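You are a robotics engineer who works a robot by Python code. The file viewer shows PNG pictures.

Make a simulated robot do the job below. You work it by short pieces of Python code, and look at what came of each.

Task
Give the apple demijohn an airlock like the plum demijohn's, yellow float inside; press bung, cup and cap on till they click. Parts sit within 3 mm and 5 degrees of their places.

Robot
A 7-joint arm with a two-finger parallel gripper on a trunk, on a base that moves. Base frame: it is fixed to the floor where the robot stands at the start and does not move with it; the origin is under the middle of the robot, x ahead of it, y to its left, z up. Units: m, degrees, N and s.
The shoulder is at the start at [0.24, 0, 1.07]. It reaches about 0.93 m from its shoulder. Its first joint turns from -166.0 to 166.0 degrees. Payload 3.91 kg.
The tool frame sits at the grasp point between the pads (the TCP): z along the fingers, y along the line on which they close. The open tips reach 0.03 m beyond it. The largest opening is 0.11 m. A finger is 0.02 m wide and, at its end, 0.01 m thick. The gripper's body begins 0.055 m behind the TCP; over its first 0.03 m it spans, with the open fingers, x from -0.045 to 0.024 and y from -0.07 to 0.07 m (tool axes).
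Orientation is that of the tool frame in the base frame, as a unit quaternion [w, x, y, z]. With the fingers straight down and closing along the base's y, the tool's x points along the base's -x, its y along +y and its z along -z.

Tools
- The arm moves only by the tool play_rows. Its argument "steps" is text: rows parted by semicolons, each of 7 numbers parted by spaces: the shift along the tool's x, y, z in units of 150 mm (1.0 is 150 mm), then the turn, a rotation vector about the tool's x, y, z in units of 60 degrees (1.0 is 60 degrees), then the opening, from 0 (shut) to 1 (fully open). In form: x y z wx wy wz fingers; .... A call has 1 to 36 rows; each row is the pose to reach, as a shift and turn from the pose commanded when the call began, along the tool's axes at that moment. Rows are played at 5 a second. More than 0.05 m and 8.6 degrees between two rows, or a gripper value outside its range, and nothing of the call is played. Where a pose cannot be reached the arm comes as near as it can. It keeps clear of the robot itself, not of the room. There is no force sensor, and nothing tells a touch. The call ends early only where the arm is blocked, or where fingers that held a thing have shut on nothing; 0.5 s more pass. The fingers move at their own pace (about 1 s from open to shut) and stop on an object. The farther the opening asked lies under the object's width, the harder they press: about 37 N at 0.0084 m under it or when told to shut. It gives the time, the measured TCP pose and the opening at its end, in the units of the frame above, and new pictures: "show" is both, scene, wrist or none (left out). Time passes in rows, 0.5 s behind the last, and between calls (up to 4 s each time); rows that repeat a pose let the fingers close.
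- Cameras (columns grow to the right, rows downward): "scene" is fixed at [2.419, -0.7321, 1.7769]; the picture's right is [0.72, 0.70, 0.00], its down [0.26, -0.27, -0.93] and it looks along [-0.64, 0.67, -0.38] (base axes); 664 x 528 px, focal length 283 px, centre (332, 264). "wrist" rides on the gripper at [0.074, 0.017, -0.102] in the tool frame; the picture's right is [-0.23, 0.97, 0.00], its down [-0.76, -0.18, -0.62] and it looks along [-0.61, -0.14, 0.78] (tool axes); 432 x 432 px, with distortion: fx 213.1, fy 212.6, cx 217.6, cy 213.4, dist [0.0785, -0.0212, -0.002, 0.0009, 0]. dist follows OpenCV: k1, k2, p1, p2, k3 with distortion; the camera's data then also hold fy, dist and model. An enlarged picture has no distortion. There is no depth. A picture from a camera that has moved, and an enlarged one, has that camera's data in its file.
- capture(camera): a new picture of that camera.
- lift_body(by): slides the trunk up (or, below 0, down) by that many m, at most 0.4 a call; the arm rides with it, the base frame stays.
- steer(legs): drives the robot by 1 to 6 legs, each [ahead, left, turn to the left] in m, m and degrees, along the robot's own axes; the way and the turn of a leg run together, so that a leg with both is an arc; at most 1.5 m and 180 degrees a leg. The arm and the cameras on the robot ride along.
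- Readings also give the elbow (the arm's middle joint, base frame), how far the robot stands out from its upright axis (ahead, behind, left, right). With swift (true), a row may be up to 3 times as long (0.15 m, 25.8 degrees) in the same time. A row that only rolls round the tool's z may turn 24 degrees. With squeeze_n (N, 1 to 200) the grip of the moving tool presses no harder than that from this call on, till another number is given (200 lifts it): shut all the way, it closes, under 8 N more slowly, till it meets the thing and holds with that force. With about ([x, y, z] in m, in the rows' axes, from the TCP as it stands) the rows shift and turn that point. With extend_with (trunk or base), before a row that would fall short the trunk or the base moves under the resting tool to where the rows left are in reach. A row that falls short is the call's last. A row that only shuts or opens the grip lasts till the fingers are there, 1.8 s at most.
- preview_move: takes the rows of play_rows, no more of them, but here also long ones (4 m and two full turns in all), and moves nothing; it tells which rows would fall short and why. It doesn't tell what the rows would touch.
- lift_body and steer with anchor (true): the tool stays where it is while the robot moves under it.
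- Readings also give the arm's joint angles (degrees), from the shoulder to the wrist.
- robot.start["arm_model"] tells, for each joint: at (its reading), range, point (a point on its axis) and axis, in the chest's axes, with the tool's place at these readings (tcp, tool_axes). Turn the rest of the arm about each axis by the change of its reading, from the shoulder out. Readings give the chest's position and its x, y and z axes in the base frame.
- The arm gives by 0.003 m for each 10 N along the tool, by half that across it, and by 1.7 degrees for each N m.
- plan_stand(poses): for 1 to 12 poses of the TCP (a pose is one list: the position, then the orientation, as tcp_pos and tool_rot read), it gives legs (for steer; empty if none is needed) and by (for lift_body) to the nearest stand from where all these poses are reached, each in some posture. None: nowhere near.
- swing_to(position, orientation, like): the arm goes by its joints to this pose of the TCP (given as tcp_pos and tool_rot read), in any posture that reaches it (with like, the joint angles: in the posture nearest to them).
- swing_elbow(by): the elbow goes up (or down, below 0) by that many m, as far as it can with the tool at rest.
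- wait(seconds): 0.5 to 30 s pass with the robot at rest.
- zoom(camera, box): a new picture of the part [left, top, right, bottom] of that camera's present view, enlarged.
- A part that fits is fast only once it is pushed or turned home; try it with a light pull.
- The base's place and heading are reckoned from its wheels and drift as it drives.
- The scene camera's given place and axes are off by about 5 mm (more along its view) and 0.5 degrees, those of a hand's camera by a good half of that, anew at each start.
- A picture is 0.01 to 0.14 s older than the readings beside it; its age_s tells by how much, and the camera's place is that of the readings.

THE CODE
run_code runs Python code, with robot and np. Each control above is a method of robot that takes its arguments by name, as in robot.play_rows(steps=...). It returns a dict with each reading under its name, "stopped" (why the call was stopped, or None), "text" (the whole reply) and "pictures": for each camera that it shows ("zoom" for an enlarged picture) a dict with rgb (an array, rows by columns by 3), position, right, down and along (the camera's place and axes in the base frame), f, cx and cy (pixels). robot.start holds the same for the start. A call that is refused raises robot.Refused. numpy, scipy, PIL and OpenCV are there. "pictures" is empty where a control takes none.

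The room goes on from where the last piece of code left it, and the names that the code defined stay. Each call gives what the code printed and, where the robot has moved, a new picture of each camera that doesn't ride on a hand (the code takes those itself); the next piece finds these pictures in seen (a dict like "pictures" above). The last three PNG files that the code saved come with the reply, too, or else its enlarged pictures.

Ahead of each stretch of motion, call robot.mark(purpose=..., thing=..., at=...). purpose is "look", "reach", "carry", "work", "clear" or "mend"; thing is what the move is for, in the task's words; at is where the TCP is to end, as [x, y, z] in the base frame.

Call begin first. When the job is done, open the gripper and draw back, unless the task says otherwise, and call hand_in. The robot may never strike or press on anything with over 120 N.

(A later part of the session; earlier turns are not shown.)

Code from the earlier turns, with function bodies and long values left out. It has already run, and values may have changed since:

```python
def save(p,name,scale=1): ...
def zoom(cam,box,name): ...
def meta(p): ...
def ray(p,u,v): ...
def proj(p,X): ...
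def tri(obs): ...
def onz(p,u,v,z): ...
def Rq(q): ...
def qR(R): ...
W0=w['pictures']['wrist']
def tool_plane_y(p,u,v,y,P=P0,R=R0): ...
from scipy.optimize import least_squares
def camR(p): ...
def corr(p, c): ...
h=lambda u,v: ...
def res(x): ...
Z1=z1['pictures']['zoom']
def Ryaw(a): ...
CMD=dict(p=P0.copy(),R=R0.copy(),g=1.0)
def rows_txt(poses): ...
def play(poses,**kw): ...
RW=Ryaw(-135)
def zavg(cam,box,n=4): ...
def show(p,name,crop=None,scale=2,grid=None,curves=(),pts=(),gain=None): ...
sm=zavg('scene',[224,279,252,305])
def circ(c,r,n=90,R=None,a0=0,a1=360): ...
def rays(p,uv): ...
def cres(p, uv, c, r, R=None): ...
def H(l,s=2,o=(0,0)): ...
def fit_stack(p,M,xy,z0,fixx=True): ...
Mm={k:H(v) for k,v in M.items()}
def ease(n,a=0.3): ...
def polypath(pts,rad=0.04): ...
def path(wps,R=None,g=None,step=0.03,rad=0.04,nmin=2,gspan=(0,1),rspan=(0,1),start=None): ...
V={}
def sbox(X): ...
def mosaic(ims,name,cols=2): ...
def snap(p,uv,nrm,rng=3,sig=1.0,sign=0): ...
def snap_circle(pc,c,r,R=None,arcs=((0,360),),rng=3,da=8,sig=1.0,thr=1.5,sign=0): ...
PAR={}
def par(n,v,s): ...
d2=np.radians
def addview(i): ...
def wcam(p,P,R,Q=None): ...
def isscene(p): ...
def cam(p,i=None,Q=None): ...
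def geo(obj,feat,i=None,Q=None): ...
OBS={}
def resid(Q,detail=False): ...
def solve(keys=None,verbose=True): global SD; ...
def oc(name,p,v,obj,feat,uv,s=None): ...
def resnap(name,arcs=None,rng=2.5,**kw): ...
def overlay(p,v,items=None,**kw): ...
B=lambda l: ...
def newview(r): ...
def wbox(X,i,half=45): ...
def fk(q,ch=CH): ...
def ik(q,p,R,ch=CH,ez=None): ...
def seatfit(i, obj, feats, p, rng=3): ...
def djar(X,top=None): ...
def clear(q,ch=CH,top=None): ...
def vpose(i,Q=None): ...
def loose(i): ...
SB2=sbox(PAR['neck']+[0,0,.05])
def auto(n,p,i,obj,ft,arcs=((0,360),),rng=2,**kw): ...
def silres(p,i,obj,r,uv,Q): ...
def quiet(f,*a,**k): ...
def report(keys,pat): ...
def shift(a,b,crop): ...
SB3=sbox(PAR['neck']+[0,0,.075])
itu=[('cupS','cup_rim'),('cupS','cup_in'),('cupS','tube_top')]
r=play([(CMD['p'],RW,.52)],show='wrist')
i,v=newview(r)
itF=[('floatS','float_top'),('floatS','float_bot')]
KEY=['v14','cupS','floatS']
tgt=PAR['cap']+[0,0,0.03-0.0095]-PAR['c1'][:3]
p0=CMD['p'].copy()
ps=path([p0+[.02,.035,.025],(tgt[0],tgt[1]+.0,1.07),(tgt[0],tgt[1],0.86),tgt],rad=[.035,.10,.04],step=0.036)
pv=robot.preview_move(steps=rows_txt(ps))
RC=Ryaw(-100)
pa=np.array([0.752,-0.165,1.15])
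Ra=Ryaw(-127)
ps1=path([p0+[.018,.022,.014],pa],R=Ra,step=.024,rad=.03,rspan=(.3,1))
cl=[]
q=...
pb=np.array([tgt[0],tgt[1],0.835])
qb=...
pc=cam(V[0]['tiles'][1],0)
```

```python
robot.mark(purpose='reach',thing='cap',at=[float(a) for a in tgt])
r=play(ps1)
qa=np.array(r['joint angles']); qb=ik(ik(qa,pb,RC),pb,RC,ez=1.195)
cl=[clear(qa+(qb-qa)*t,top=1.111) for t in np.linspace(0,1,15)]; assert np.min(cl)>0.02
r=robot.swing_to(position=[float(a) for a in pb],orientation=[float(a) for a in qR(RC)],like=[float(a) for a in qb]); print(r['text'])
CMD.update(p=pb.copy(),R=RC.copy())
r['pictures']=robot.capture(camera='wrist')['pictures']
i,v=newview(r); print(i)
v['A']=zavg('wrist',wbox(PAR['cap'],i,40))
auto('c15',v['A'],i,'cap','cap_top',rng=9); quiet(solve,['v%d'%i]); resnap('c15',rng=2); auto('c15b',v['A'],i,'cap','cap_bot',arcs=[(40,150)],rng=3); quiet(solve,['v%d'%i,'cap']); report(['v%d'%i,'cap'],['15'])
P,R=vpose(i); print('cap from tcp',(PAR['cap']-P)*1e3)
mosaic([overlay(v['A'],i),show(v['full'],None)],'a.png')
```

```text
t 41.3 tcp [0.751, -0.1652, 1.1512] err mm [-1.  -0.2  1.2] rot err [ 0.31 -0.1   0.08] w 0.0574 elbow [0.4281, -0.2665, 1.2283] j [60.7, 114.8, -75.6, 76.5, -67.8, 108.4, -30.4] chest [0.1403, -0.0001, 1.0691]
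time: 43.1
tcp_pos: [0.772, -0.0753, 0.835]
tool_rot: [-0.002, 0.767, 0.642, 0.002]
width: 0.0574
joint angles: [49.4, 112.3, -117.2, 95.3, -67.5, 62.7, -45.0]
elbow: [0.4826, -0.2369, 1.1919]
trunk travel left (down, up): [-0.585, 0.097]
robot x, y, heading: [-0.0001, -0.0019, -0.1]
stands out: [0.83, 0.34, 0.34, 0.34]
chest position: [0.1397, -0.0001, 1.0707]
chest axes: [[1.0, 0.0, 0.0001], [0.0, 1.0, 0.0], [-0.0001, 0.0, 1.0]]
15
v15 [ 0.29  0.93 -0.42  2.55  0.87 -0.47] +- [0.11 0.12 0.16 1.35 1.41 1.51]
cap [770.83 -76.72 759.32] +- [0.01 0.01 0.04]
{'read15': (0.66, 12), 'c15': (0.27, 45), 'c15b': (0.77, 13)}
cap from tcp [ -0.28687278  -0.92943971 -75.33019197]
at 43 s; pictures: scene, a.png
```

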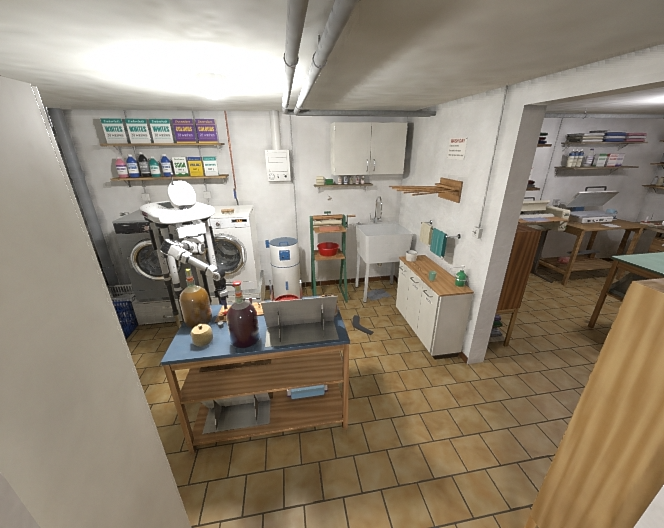

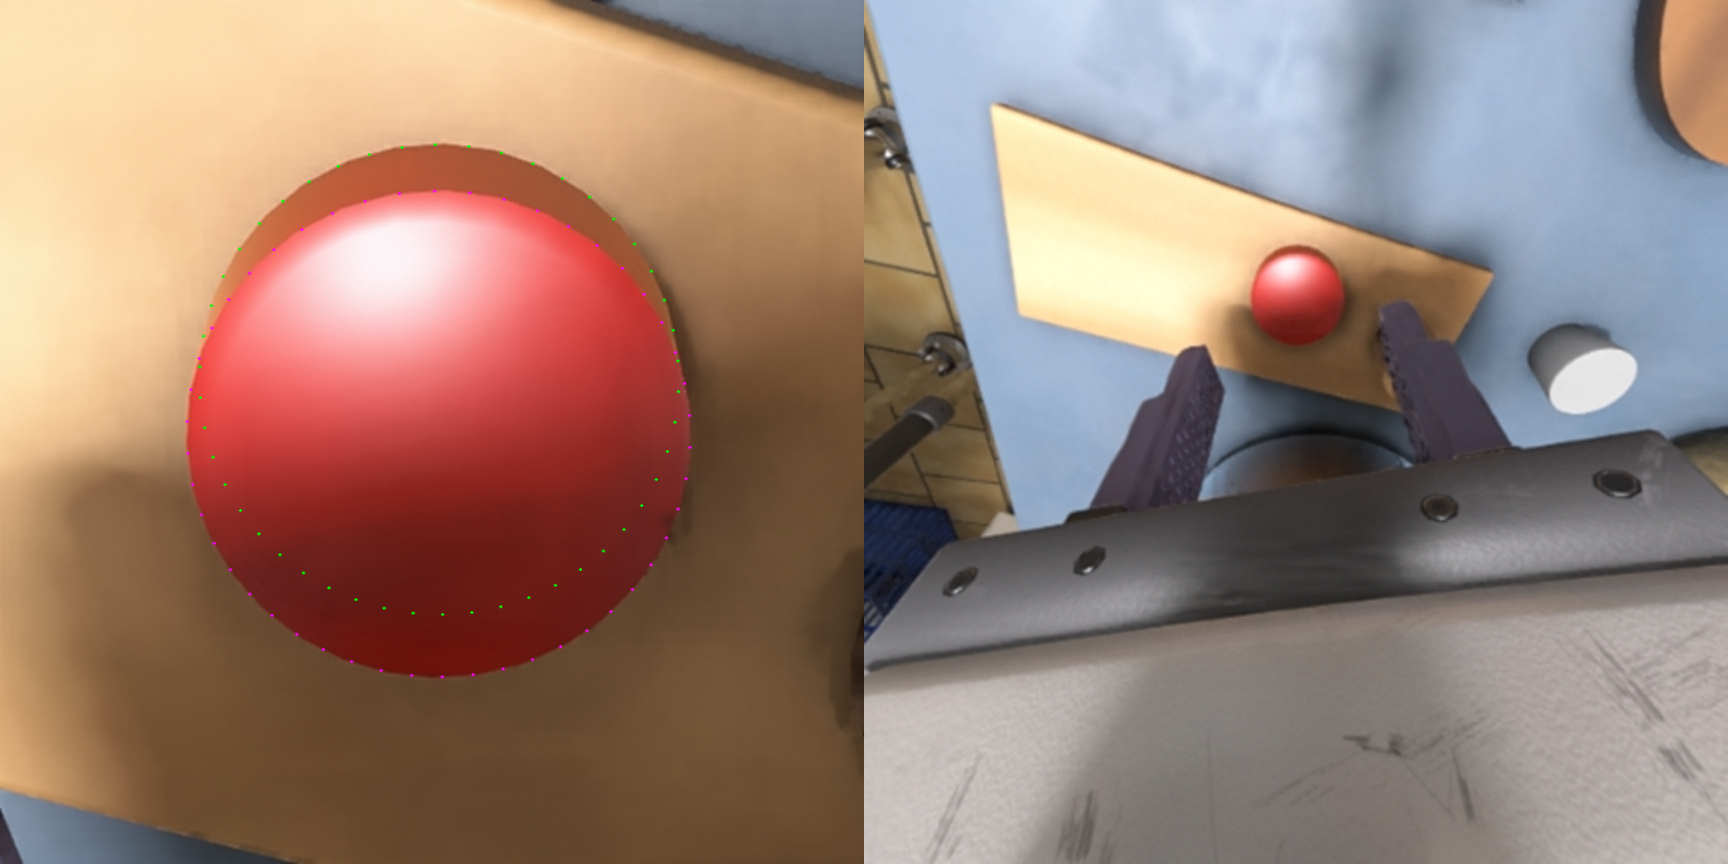

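```python
tgt=CMD['p']+np.array([-0.00025,-0.00085,-0.0553])
r=play(path([tgt],step=.015)+[(tgt,RC,0.26)],show='wrist'); i,v=newview(r); print(i,clear(np.array(r['joint angles']),top=1.111))
par('h_cap',[0,0,.020,0,0],[.003,.001,.003,d2(2),d2(2)])
itk=[('h_cap','cap_top'),('h_cap','cap_bot')]
v['A']=zavg('wrist',[172,130,262,220])
mosaic([overlay(v['A'],i,itk),show(v['full'],None)],'a.png')
```

```text
t 45.1 tcp [0.77, -0.0776, 0.7799] err mm [-0.7 -0.1  0.2] rot err [ 0.25  0.06 -0.23] w 0.0382 elbow [0.4943, -0.2475, 1.1476] j [49.0, 104.9, -118.2, 93.9, -75.0, 61.7, -42.6] chest [0.1398, -0.0001, 1.0706]
16 (np.float64(0.033), np.float64(0.034))
at 45 s; pictures: scene, a.png
```

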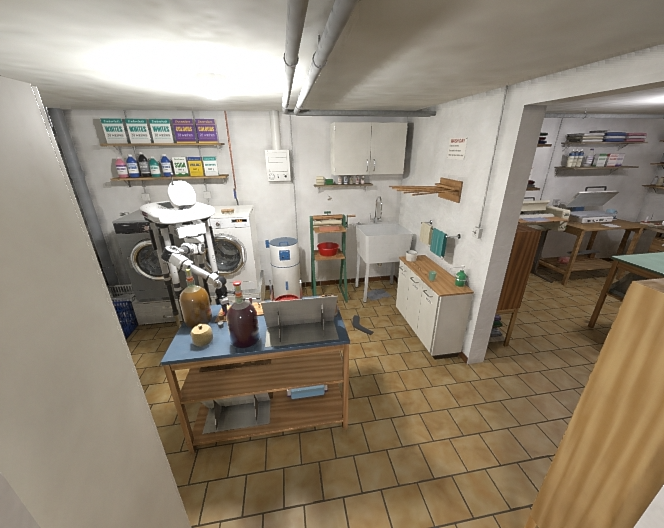

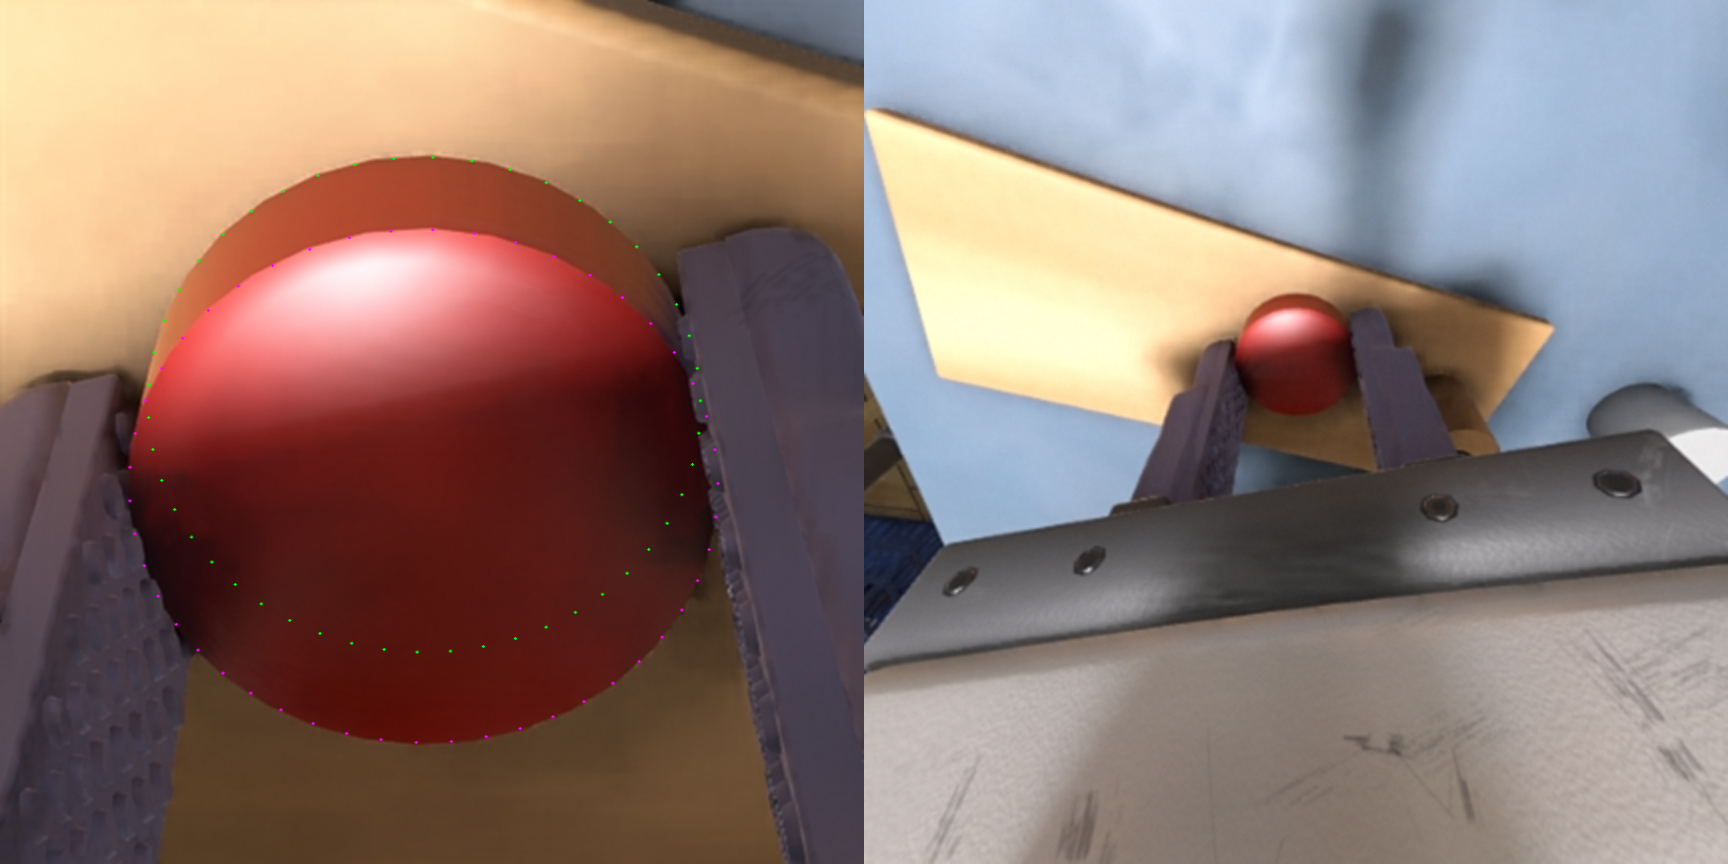

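```python
p0=CMD['p'].copy(); hov=np.array([0.7163,-0.2298,1.165])
ps=path([p0+[0,0,.08],(0.757,-0.11,1.18),hov],rad=[.04,.10],step=0.036); print(len(ps))
pv=robot.preview_move(steps=rows_txt(ps)); print(pv['text'])
q=np.array(r['joint angles']); cl=[]
for p_,R_,_ in ps: q=ik(q,p_,R_); cl.append((*clear(q,top=1.111),djar(circ(p_-[0,0,.032],.02,16),1.111)))
print(np.round(np.array(cl).T,3))
assert 'every row is in reach' in pv['text'] and np.min(cl)>0.015
robot.mark(purpose='carry',thing='cap',at=[0.7163,-0.2298,1.132])
r=play(ps,show='wrist'); i,v=newview(r)
v['A']=zavg('wrist',[167,115,267,215]); v['S']=zavg('scene',SB3)
mosaic([overlay(v['A'],i,itk+itu[:2]+[('neck','neck_out')],grid=50),overlay(v['S'],i,itk+itu[:1],crop=(130,50,562,482),grid=50)],'a.png'); print(i)
```

```text
19
every row is in reach
[[0.034 0.036 0.037 0.039 0.042 0.051 0.066 0.085 0.108 0.132 0.158 0.183 0.205 0.219 0.223 0.222 0.22  0.219 0.219]
 [0.034 0.034 0.034 0.034 0.032 0.037 0.05  0.057 0.063 0.076 0.078 0.089 0.087 0.065 0.043 0.03  0.026 0.026 0.025]
 [0.061 0.061 0.061 0.061 0.059 0.056 0.052 0.049 0.055 0.069 0.089 0.094 0.078 0.055 0.033 0.026 0.024 0.022 0.022]]
t 49.3 tcp [0.7156, -0.2303, 1.165] err mm [-0.7 -0.5  0. ] rot err [ 0.25  0.06 -0.23] w 0.0384 elbow [0.3811, -0.2895, 1.2403] j [69.5, 116.6, -75.1, 76.8, -65.9, 109.0, -64.9] chest [0.1398, -0.0001, 1.0705]
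17
at 49 s; pictures: scene, a.png
```

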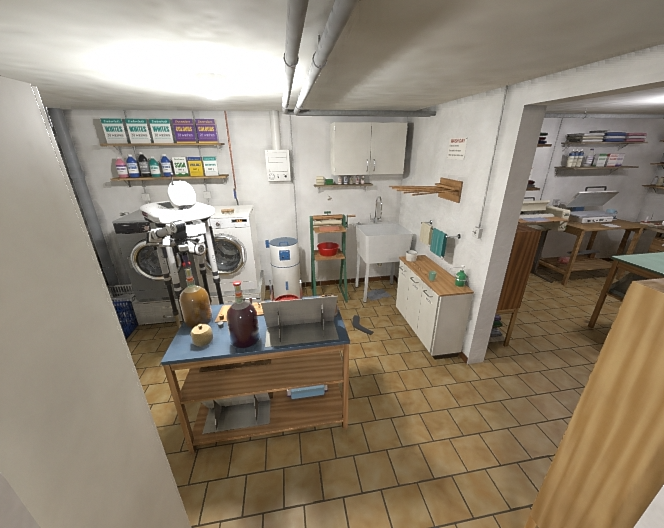

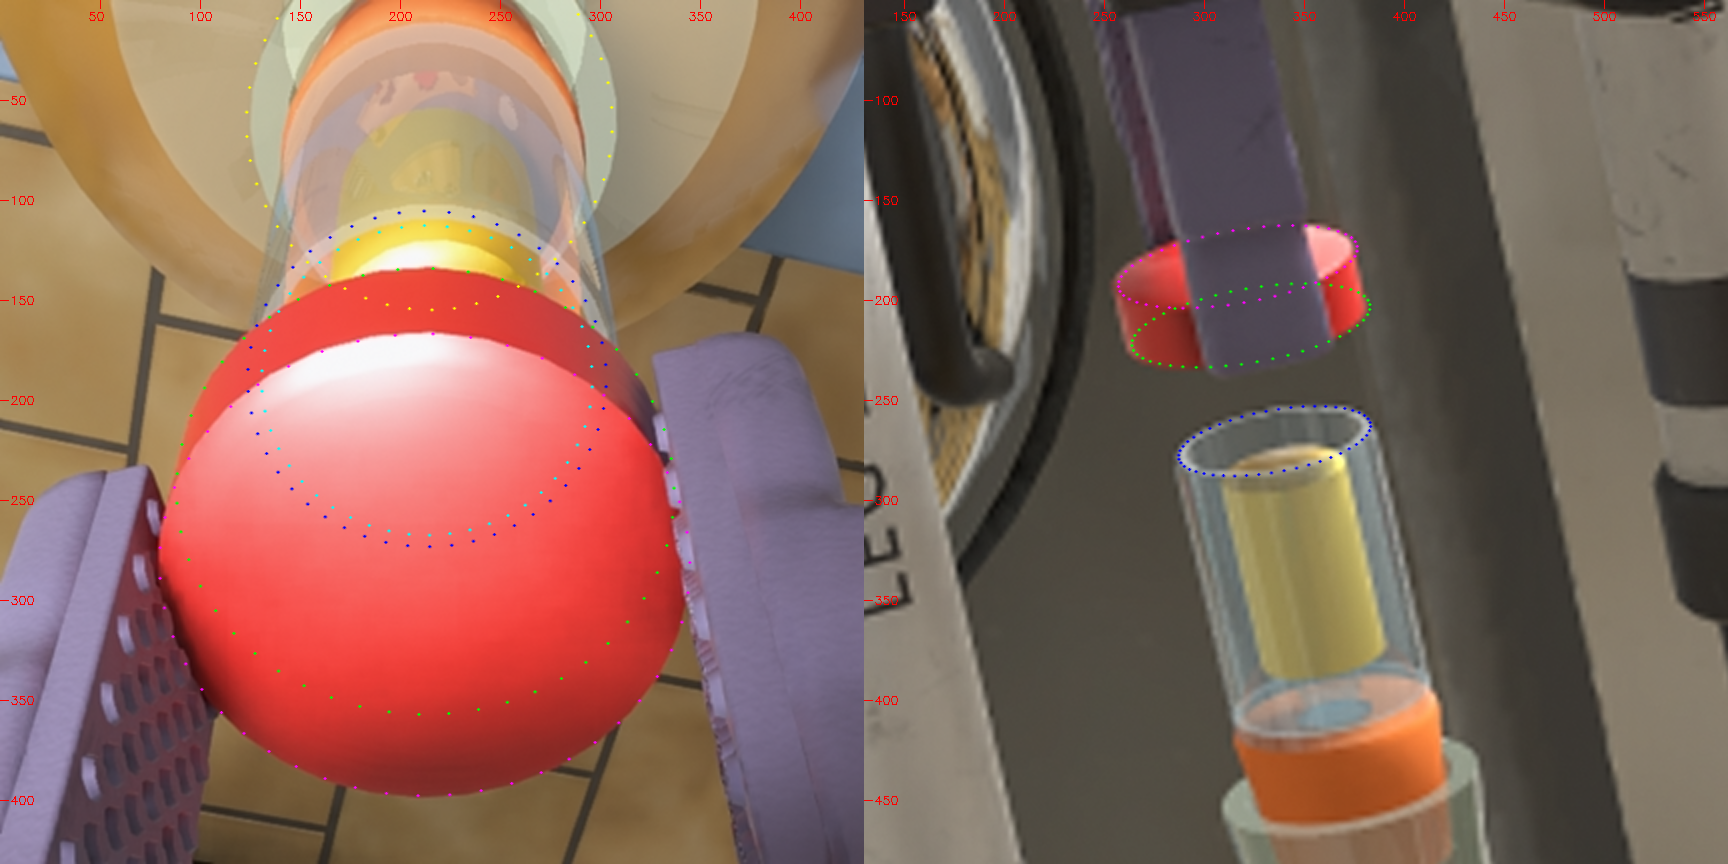

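```python
oc('u17',v['A'],17,'cupS','cup_rim',H([(262,315),(295,260),(355,217),(430,204),(505,219),(565,262),(600,322)]))
oc('n17',v['A'],17,'neck','neck_out',H([(270,200),(253,120),(275,20),(595,20),(617,130),(597,205)]))
auto('hk17',v['A'],17,'h_cap','cap_top',arcs=[(-55,60),(110,250)],rng=2.5); auto('hk17b',v['A'],17,'h_cap','cap_bot',arcs=[(115,235)],rng=2.5)
KEY=['c1','v17','h_cap']; quiet(solve,KEY)
resnap('u17',sign=-1,rng=2); resnap('n17',rng=2,arcs=[(-25,35),(150,210)]); auto('u17i',v['A'],17,'cupS','cup_in',arcs=OBS['u17']['arcs'],sign=1)
def arcs_where(p,i,obj,ft,test):
    c,r_,R=geo(obj,ft,i); uv=proj(cam(p,i),circ(c,r_,36,R)); return [(10*k,10*k+10) for k in range(36) if test(*uv[k],k) and test(*uv[(k+1)%36],k+1)]
auto('hk17s',v['S'],17,'h_cap','cap_top',arcs=arcs_where(v['S'],17,'h_cap','cap_top',lambda u,w_,k:(u<283 and w_<190) or (u>354 and w_<175)),rng=2.5)
auto('hk17sb',v['S'],17,'h_cap','cap_bot',arcs=arcs_where(v['S'],17,'h_cap','cap_bot',lambda u,w_,k:(u<294 and w_>222) or (u>366 and w_>203)),rng=2.5)
auto('u17s',v['S'],17,'cupS','cup_rim',sign=-1,rng=1.5,arcs=[(80,250)])
quiet(solve,KEY+['cs','cw','cupS','neck','bungS','v8','v12','v14','v3','h_float','h_cup']); report(KEY+['cupS'],['17'])
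c,_,Rb=geo('h_cap','cap_bot',17); t_,_,Rc=geo('cupS','cup_rim'); print('cap axis',Rb[:,2],'cup axis',Rc[:,2],'cap bottom to rim',(t_-c)*1e3)
# model stack, scaled so that its neck is at the same height as this one
par('pl',[1.105,-.12,PAR['neck'][2]],[.02,.02,1e-5]); 
pc=cam(sm); ks={'captop':'cap_top','capbot':'cap_bot','floatbot':'float_bot','bungtop':'bung_top','bungbot':'bung_bot'}
def f(x): return np.concatenate([cres(pc,Mm['neck'],[x[0],x[1],PAR['neck'][2]],PAR['neck_out'][1])]+[cres(pc,Mm[k],[x[0],x[1],PAR['neck'][2]+x[2+j]],PAR[ft][1]) for j,(k,ft) in enumerate(ks.items())])
s=least_squares(f,[1.105,-.12,.074,.062,.027,.015,-.016],x_scale=.001); print('model, mm over its neck',dict(zip(ks,np.round(s.x[2:]*1e3,1).tolist())),s.x[:2]); del PAR['pl']
print('my rim over neck',(PAR['cupS'][2]-PAR['neck'][2])*1e3)
mosaic([overlay(v['A'],17),overlay(v['S'],17,crop=(220,130,436,346),scale=4)],'a.png')
```

```text
c1 [-0.09 -0.13  0.03  2.35 -1.85 -0.96] +- [0.03 0.04 0.06 0.28 0.25 0.24]
v17 [-0.58 -0.56 -0.2   3.61  1.19 -2.21] +- [0.1  0.09 0.17 1.2  1.32 1.52]
h_cap [ 0.08 -0.02 19.9   2.53 -3.82] +- [0.05 0.04 0.12 3.93 2.63]
cupS [ 716.27 -230.13 1110.14    2.23    0.76] +- [0.07 0.05 0.13 3.71 3.88]
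{'read17': (0.5, 12), 'u17': (0.15, 12), 'n17': (0.26, 11), 'hk17': (0.33, 30), 'hk17b': (0.29, 14), 'u17i': (0.24, 12), 'hk17s': (0.44, 16), 'hk17sb': (0.53, 16), 'u17s': (0.39, 19)}
cap axis [ 0.00250088 -0.00264896  0.99999336] cup axis [ 0.00076178 -0.00222678  0.99999723] cap bottom to rim [  0.65983113   0.1307422  -23.04981917]
model, mm over its neck {'captop': 73.5, 'capbot': 61.4, 'floatbot': 27.4, 'bungtop': 15.5, 'bungbot': -15.6} [ 1.10308736 -0.12028193]
my rim over neck 71.04072334265355
at 49 s; pictures: a.png
```

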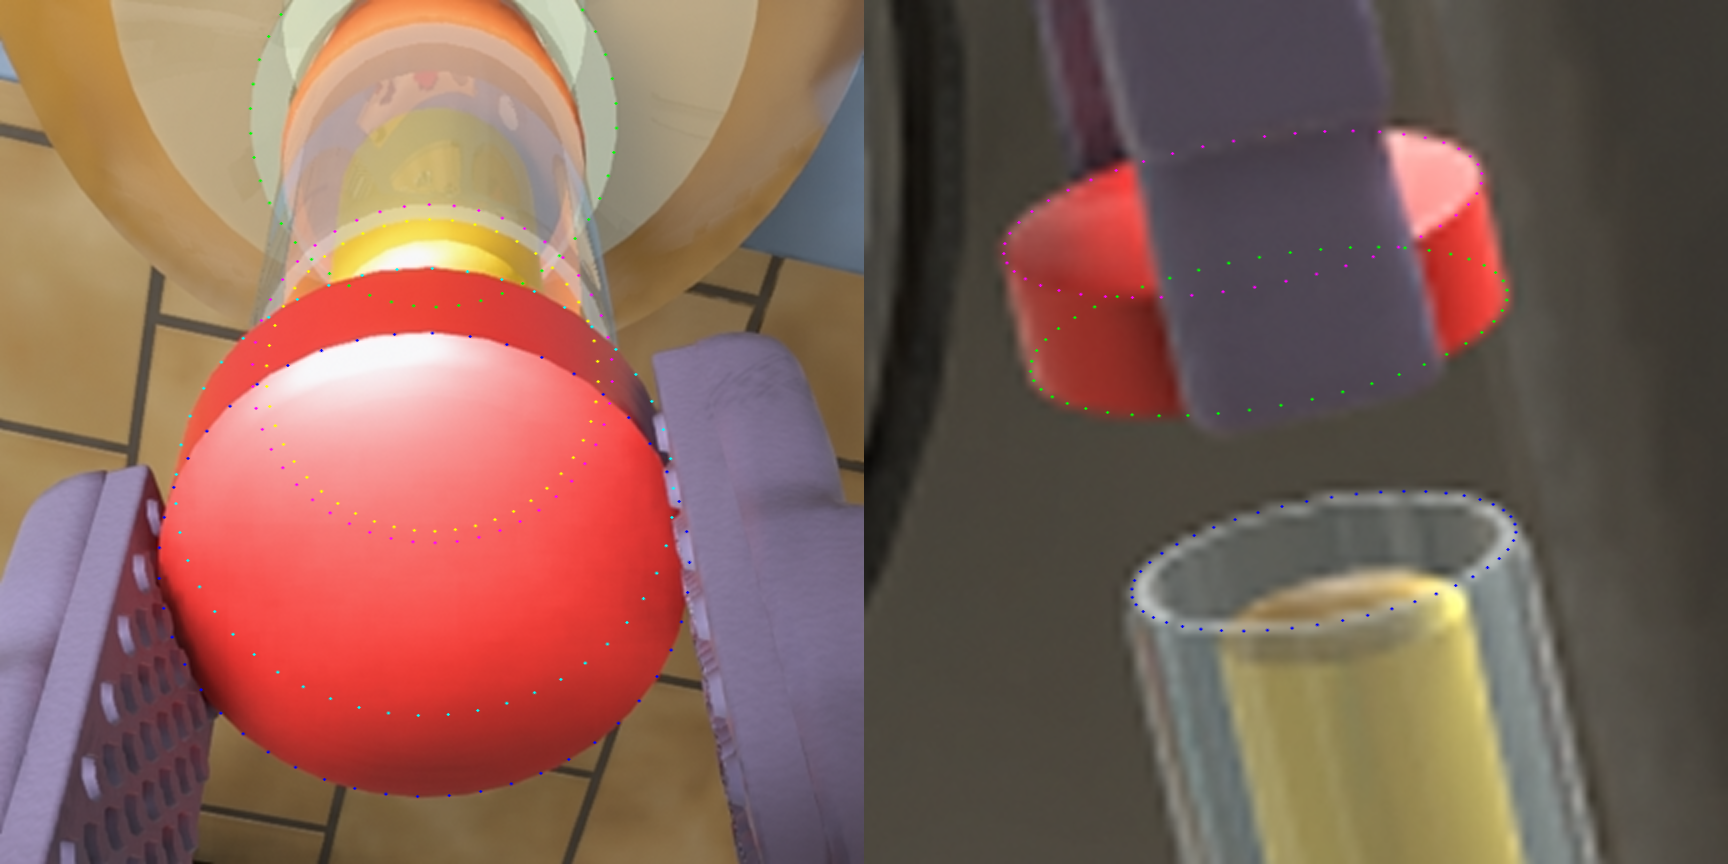

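```python
xy=CMD['p'][:2]+np.array([0.0006,0.0001]); zs=1.132; g=CMD['g']
robot.mark(purpose='work',thing='cap',at=[float(xy[0]),float(xy[1]),zs])
ps=[(np.r_[CMD['p'][:2]*(1-a)+xy*a,z],RC,g) for a,z in [(.5,1.161),(1,1.154),(1,1.148),(1,1.143),(1,1.139),(1,1.135),(1,1.131),(1,1.1275),(1,1.1245),(1,1.123)]]
r=play(ps,show='wrist'); i,v=newview(r); loose(i)
v['A']=zavg('wrist',[167,115,267,215]); v['S']=zavg('scene',SB3)
par('capS',np.r_[PAR['cupS'][:3]+[0,0,.002],0,0],[.003]*3+[d2(3)]*2)
itK=[('capS','cap_top'),('capS','cap_bot')]
mosaic([overlay(v['A'],i,itk,grid=50),overlay(v['S'],i,itK+itF[1:],crop=(130,50,562,482))],'a.png')
```

```text
t 51.5 tcp [0.7172, -0.23, 1.132] err mm [ 0.3 -0.3  9. ] rot err [ 0.15 -0.18 -0.23] w 0.0384 elbow [0.3794, -0.2964, 1.2237] j [70.8, 113.9, -76.3, 81.2, -67.5, 105.8, -63.3] chest [0.1386, -0.0002, 1.0704]
at 52 s; pictures: scene, a.png
```

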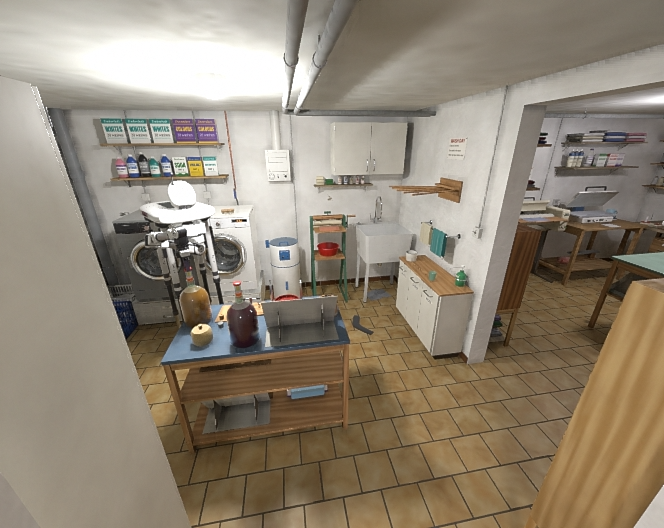

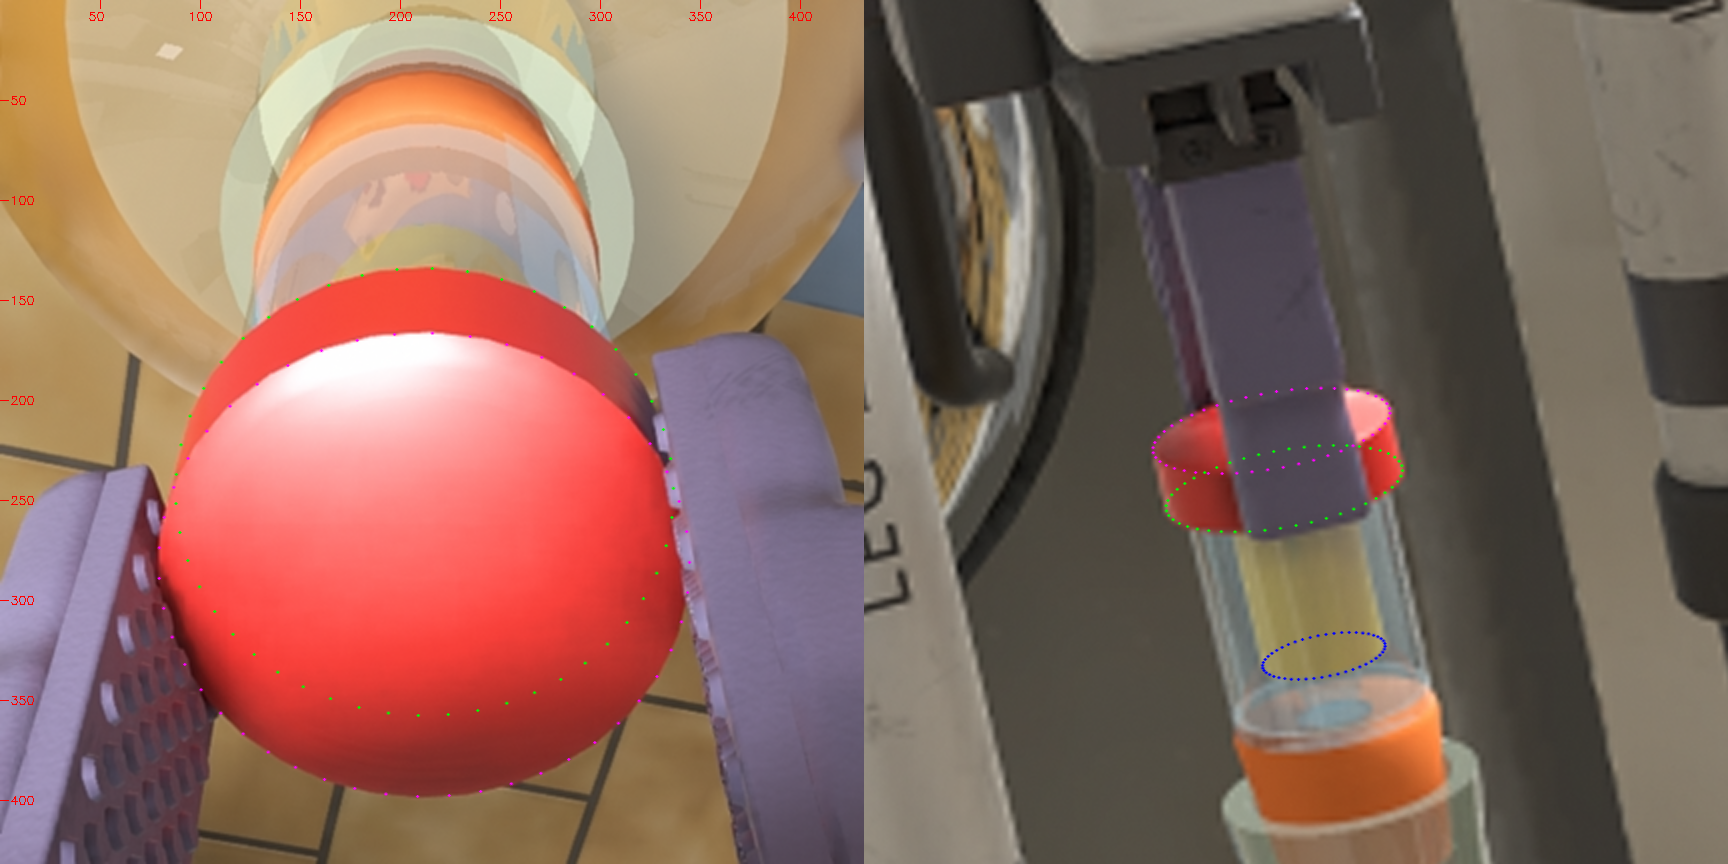

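```python
ps=[(np.r_[xy,z],RC,g) for z in (1.128,1.132,1.1336)]
r=play(ps,show='wrist'); i,v=newview(r); loose(i)
v['A']=zavg('wrist',[167,115,267,215]); v['S']=zavg('scene',SB3)
print('shift px (2.7 px = 1 mm): finger',shift(V[i-1]['S'],v['S'],(250,70,380,170)),'cap',shift(V[i-1]['S'],v['S'],(270,240,404,322)),'float',shift(V[i-1]['S'],v['S'],(325,350,395,395)),'bung',shift(V[i-1]['S'],v['S'],(312,395,430,470)))
mosaic([show(V[i-1]['S'],None,crop=(240,200,460,500),scale=3),show(v['S'],None,crop=(240,200,460,500),scale=3)],'a.png')
```

```text
t 52.2 tcp [0.7175, -0.2301, 1.132] err mm [ 0.6 -0.4 -1.6] rot err [ 0.25  0.06 -0.14] w 0.0384 elbow [0.3794, -0.2964, 1.2237] j [70.8, 114.0, -76.2, 81.0, -67.2, 106.2, -63.4] chest [0.1399, 0.0002, 1.0704]
shift px (2.7 px = 1 mm): finger (array([-0.06,  1.11]), 0.989) cap (array([-0.19,  0.25]), 0.996) float (array([-0.1 , -0.07]), 0.99) bung (array([ 0.02, -0.09]), 0.972)
at 52 s; pictures: scene, a.png
```

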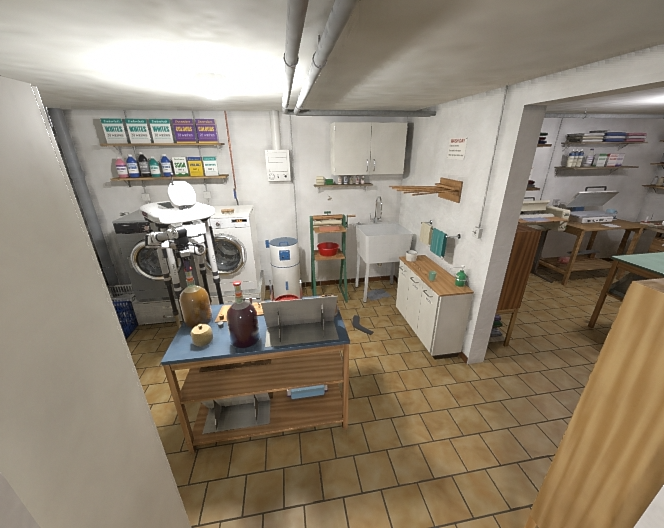

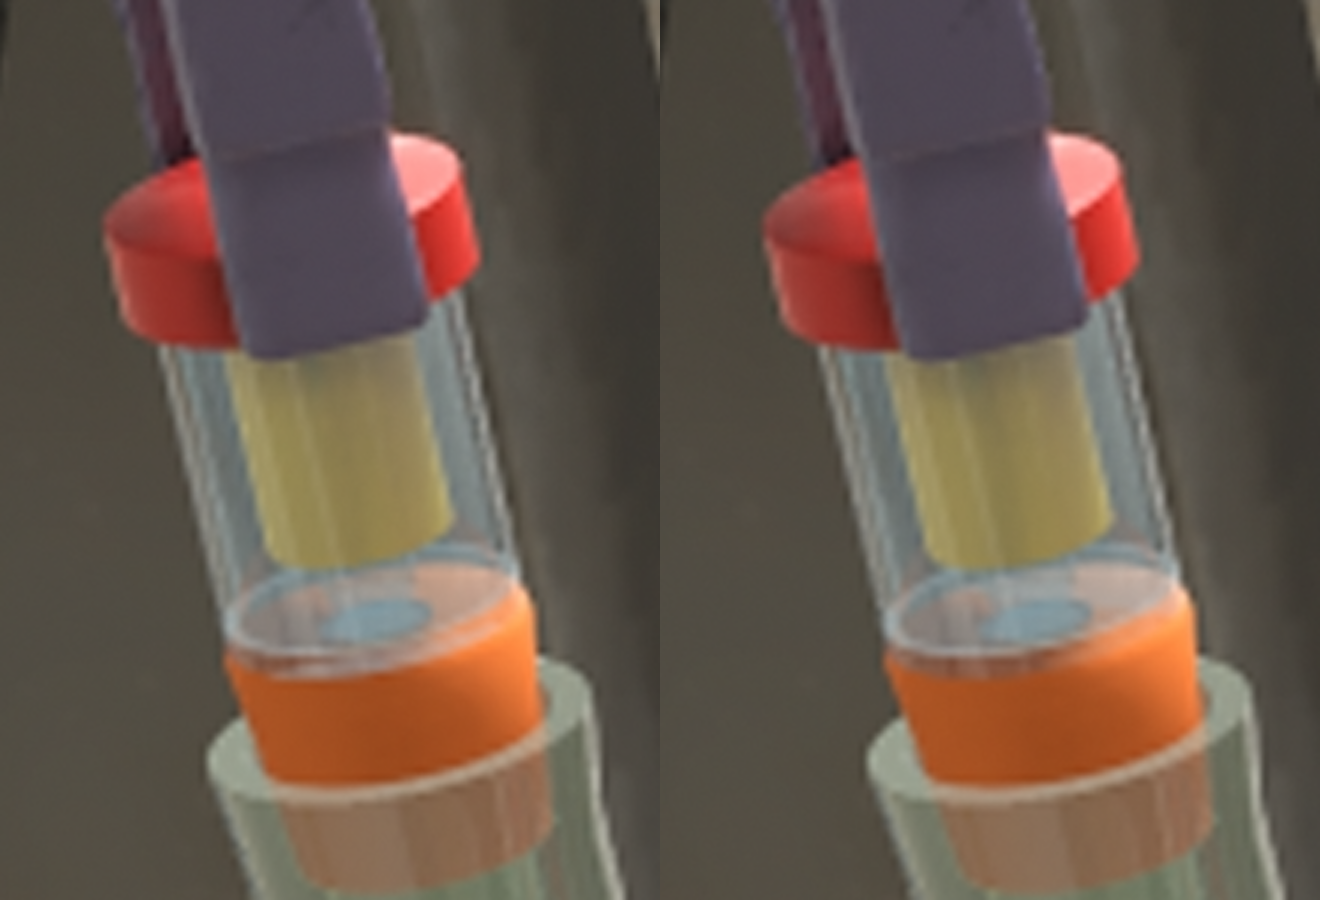

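```python
p0=CMD['p'].copy(); end=np.array([0.66,-0.07,1.165])
ps=[(p0,RC,0.65)]; ps+=path([p0+[.005,.045,.035],end],step=.03,rad=.04,start=ps[-1])
pv=robot.preview_move(steps=rows_txt(ps)); print(pv['text']); assert 'every row is in reach' in pv['text']
robot.mark(purpose='clear',thing='cap',at=[float(a) for a in end])
r=play(ps)
SF=zavg('scene',SB2,6); SM=zavg('scene',[224,279,252,305],4)
print('mm from the neck top [x,y,z]:')
print('neck',seatfit(0,'neck',[('neck_out',[(-110,75)])],SF))
print('bung top',seatfit(0,'bungS',[('bung_bot',[(-90,60)])],SF))
print('float top',seatfit(0,'floatS',[('float_bot',[(-100,65)])],SF))
print('cap top',seatfit(0,'capS',[('cap_top',[(0,360)]),('cap_bot',[(-100,65)])],SF))
auto('KF',SF,0,'capS','cap_top'); auto('KFb',SF,0,'capS','cap_bot',arcs=[(-100,65)]); quiet(solve,['capS']); print('cap tilt deg',np.degrees(PAR['capS'][3:]))
print('model shift px',shift(sm,SM,(240,80,430,450)))
mosaic([show(SF,None,crop=(180,90,500,528)),show(SM,None,crop=(180,50,500,488))],'a.png')
ZE=robot.zoom(camera='scene',box=[160,250,300,360])['pictures']['zoom']
mosaic([show(Z1,None,scale=1),show(ZE,None,scale=1)],'b.png')
```

```text
every row is in reach
t 55.2 tcp [0.6604, -0.0703, 1.1648] err mm [ 0.4 -0.3 -0.2] rot err [-0.07  0.09 -0.14] w 0.071 elbow [0.3866, -0.277, 1.2508] j [67.9, 118.1, -66.3, 99.2, -57.2, 105.9, -37.8] chest [0.1399, 0.0002, 1.0708]
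mm from the neck top [x,y,z]:
neck (array([ 0.  , -0.04, -0.03]), 0.49, 22)
bung top (array([ 0.03,  0.02, 14.65]), 0.45, 18)
float top (array([ 0.42,  0.1 , 64.88]), 0.22, 20)
cap top (array([-0.02, -0.22, 74.09]), 0.56, 65)
cap tilt deg [0.25821536 0.65770289]
model shift px (array([-0.,  0.]), 1.0)
at 55 s; pictures: scene, a.png, b.png
```

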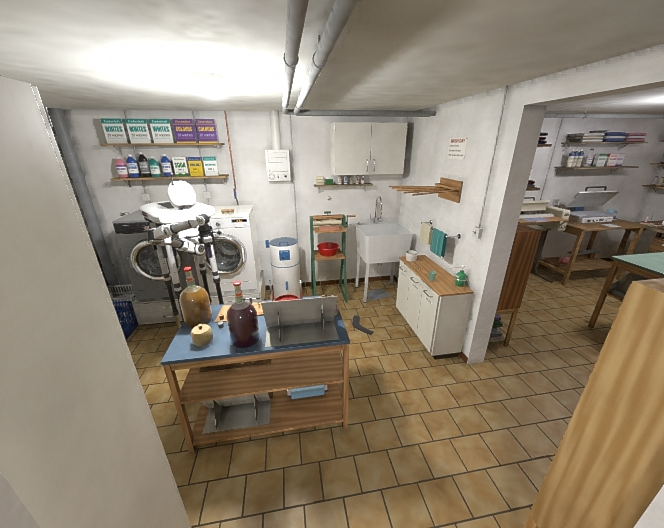

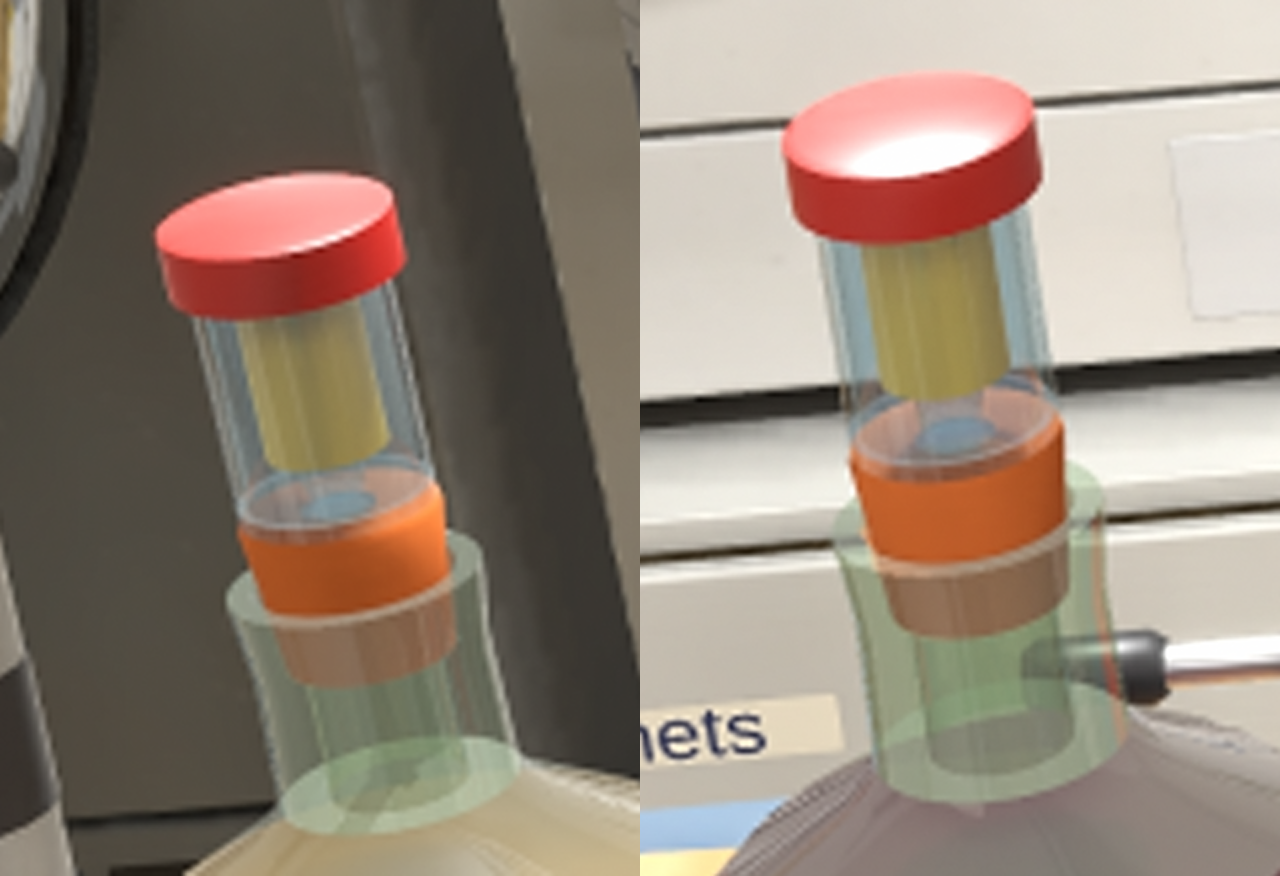

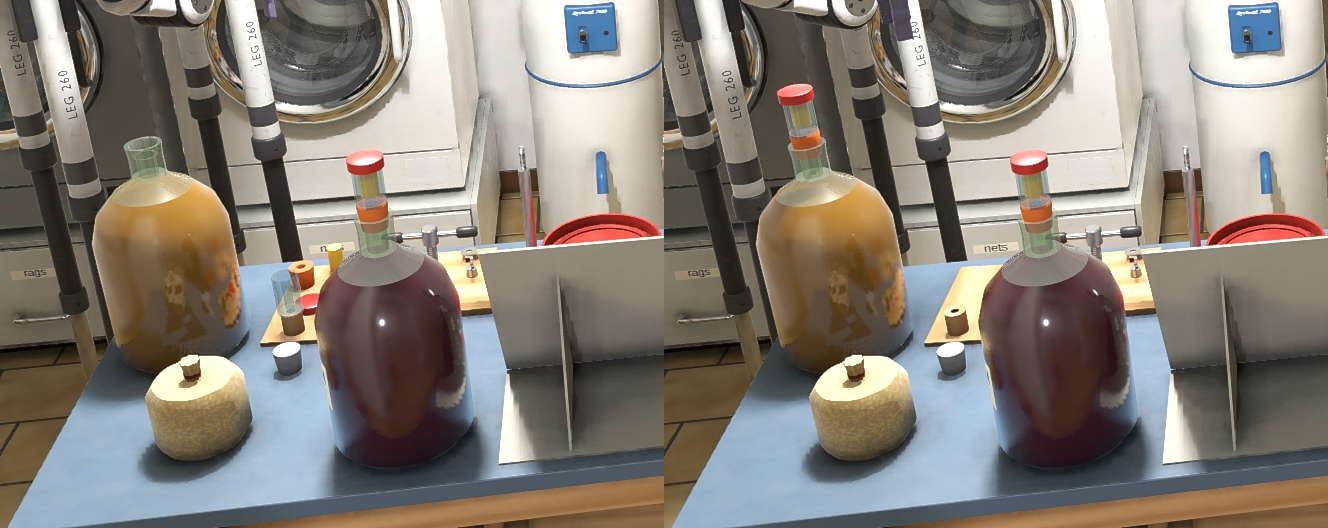

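```python
SF3=zavg('scene',SB3,6)
for nm,cr in dict(capL=(262,250,302,322),capR=(384,236,410,305),float_=(325,350,395,395),bung=(312,395,430,470)).items(): print(nm,shift(V[19]['S'],SF3,cr))
PAR['capS']=np.r_[PAR['cupS'][:3]+[0,0,.0025],0,0]
aT=arcs_where(SF3,0,'capS','cap_top',lambda u,w_,k:(u<303 and w_<272) or (u>374 and w_<256))
aB=arcs_where(SF3,0,'capS','cap_bot',lambda u,w_,k:(u<314 and w_>304) or (u>384 and w_>285))
for nm,p_ in [('pressed',V[18]['S']),('pulled',V[19]['S']),('now',SF3)]:
    print(nm,seatfit(0,'capS',[('cap_top',aT),('cap_bot',aB)],p_),'float',seatfit(0,'floatS',[('float_bot',[(-100,65)])],p_))
for nm,ft in [('top all',[('cap_top',[(0,360)])]),('top far',[('cap_top',[(75,250)])]),('top near',[('cap_top',[(-100,65)])]),('bot',[('cap_bot',[(-100,65)])])]: print(nm,seatfit(0,'capS',ft,SF3),seatfit(0,'capS',ft,SF))
PAR['capS']=np.r_[PAR['cupS'][:3]+[0,0,.002],0,0]
mosaic([overlay(p_,0,itK,crop=(255,215,425,345),scale=5) for p_ in (V[19]['S'],SF3)],'a.png')
```

```text
capL (array([-0.48, -2.99]), 0.681)
capR (array([-0.57, -2.96]), 0.988)
float_ (array([0.08, 0.21]), 0.986)
bung (array([0.  , 0.05]), 0.995)
pressed (array([-0.02, -0.15, 72.95]), 0.36, 32) float (array([ 0.42,  0.11, 64.9 ]), 0.25, 20)
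pulled (array([-0.02, -0.27, 72.9 ]), 0.43, 32) float (array([ 0.42,  0.08, 64.82]), 0.46, 20)
now (array([-0.02, -0.23, 74.06]), 0.44, 32) float (array([ 0.42,  0.1 , 64.88]), 0.2, 20)
top all (array([-0.02, -0.18, 74.21]), 0.46, 45) (array([-0.02, -0.18, 74.21]), 0.47, 45)
top far (array([-0.02, -0.15, 74.4 ]), 0.32, 21) (array([-0.02, -0.15, 74.4 ]), 0.32, 21)
top near (array([-0.02, -0.31, 74.08]), 0.23, 20) (array([-0.02, -0.31, 74.08]), 0.23, 20)
bot (array([-0.02, -0.32, 73.89]), 0.24, 20) (array([-0.02, -0.32, 73.89]), 0.25, 20)
at 55 s; pictures: a.png
```

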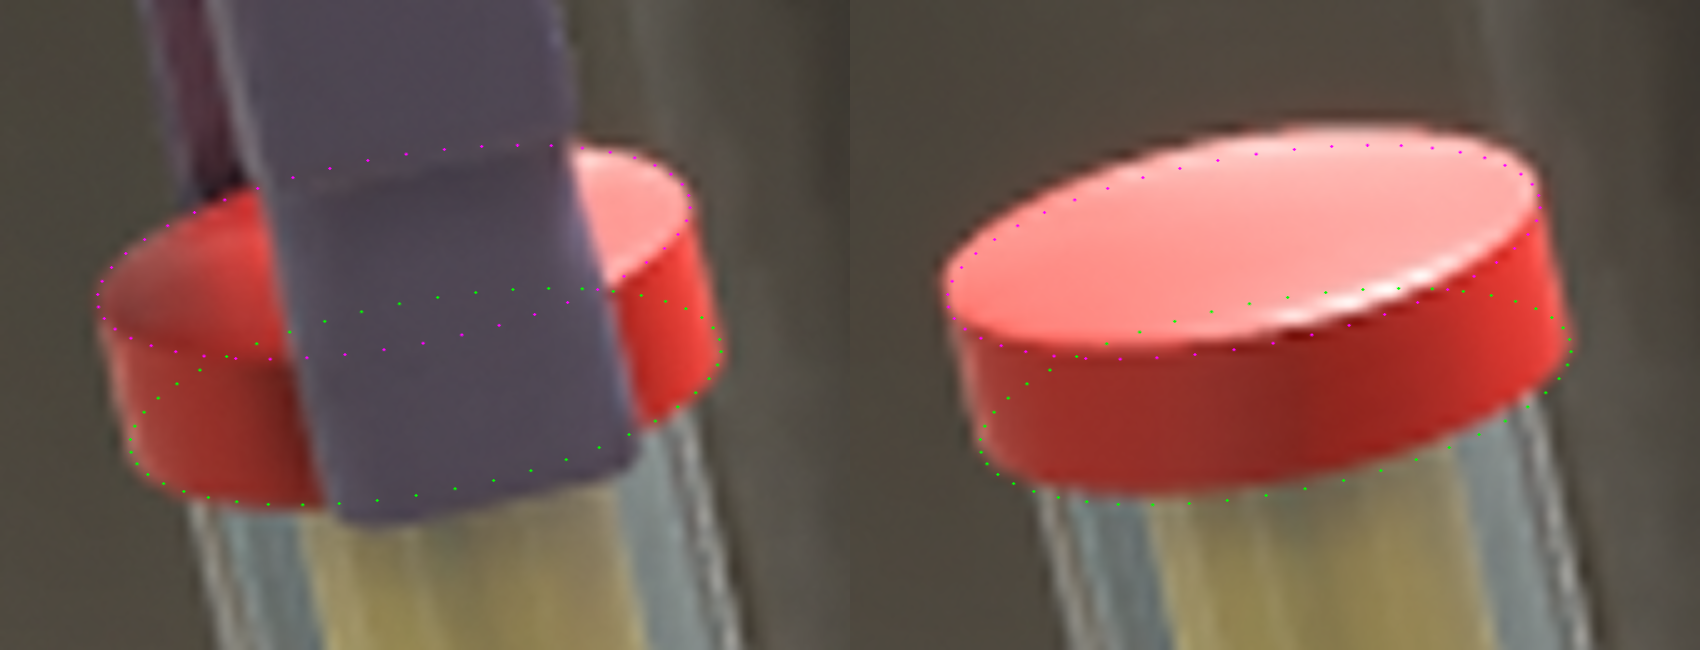

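```python
tgt=np.r_[xy,1.1331]
robot.mark(purpose='mend',thing='cap',at=[float(a) for a in tgt])
ps=path([tgt+[0,0.004,.035],tgt],g=0.56,step=.03,rad=.035,gspan=(0,.6))
print([np.round(p[0],3).tolist() for p in ps])
r=play(ps+[(tgt,RC,0.56),(tgt,RC,0.26)],show='wrist'); i,v=newview(r)
v['A']=zavg('wrist',[167,115,267,215]); v['S']=zavg('scene',SB3)
def state(p_): 
    print('cap',seatfit(0,'capS',[('cap_top',aT),('cap_bot',aB)],p_,rng=7),'float',seatfit(0,'floatS',[('float_bot',[(-100,65)])],p_,rng=5)[0])
state(v['S'])
r=play([(tgt+[0,0,.001],RC,0.26)]*3,show='wrist'); i,v=newview(r); loose(i)
v['A']=zavg('wrist',[167,115,267,215]); v['S']=zavg('scene',SB3); state(v['S'])
print('finger shift px',shift(V[i-1]['S'],v['S'],(250,70,380,170)))
mosaic([overlay(v['A'],i,itk,grid=50),overlay(v['S'],i,itK,crop=(230,190,446,406),scale=4)],'a.png')
```

```text
[[0.662, -0.076, 1.165], [0.669, -0.093, 1.165], [0.678, -0.119, 1.166], [0.688, -0.146, 1.167], [0.697, -0.172, 1.167], [0.707, -0.198, 1.167], [0.715, -0.221, 1.156], [0.717, -0.229, 1.139], [0.717, -0.23, 1.133]]
t 58.3 tcp [0.7161, -0.2297, 1.1331] err mm [-0.8  0.   0. ] rot err [-0.1  -0.24 -0.14] w 0.0384 elbow [0.3855, -0.3025, 1.2111] j [70.0, 111.3, -73.2, 81.1, -70.4, 108.7, -62.3] chest [0.1398, 0.0002, 1.0708]
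cap (array([-0.02, -0.2 , 73.97]), 0.48, 32) float [ 0.42  0.12 64.78]
t 59.5 tcp [0.7162, -0.2298, 1.1332] err mm [-0.7 -0.1 -0.9] rot err [-0.01 -0.16 -0.14] w 0.0384 elbow [0.3855, -0.3025, 1.2111] j [70.0, 111.4, -73.1, 81.0, -70.4, 108.8, -62.3] chest [0.14, 0.0002, 1.0707]
cap (array([-0.02, -0.23, 74.01]), 0.49, 32) float [ 0.42  0.11 64.78]
finger shift px (array([-0.05,  0.08]), 0.997)
at 60 s; pictures: scene, a.png
```

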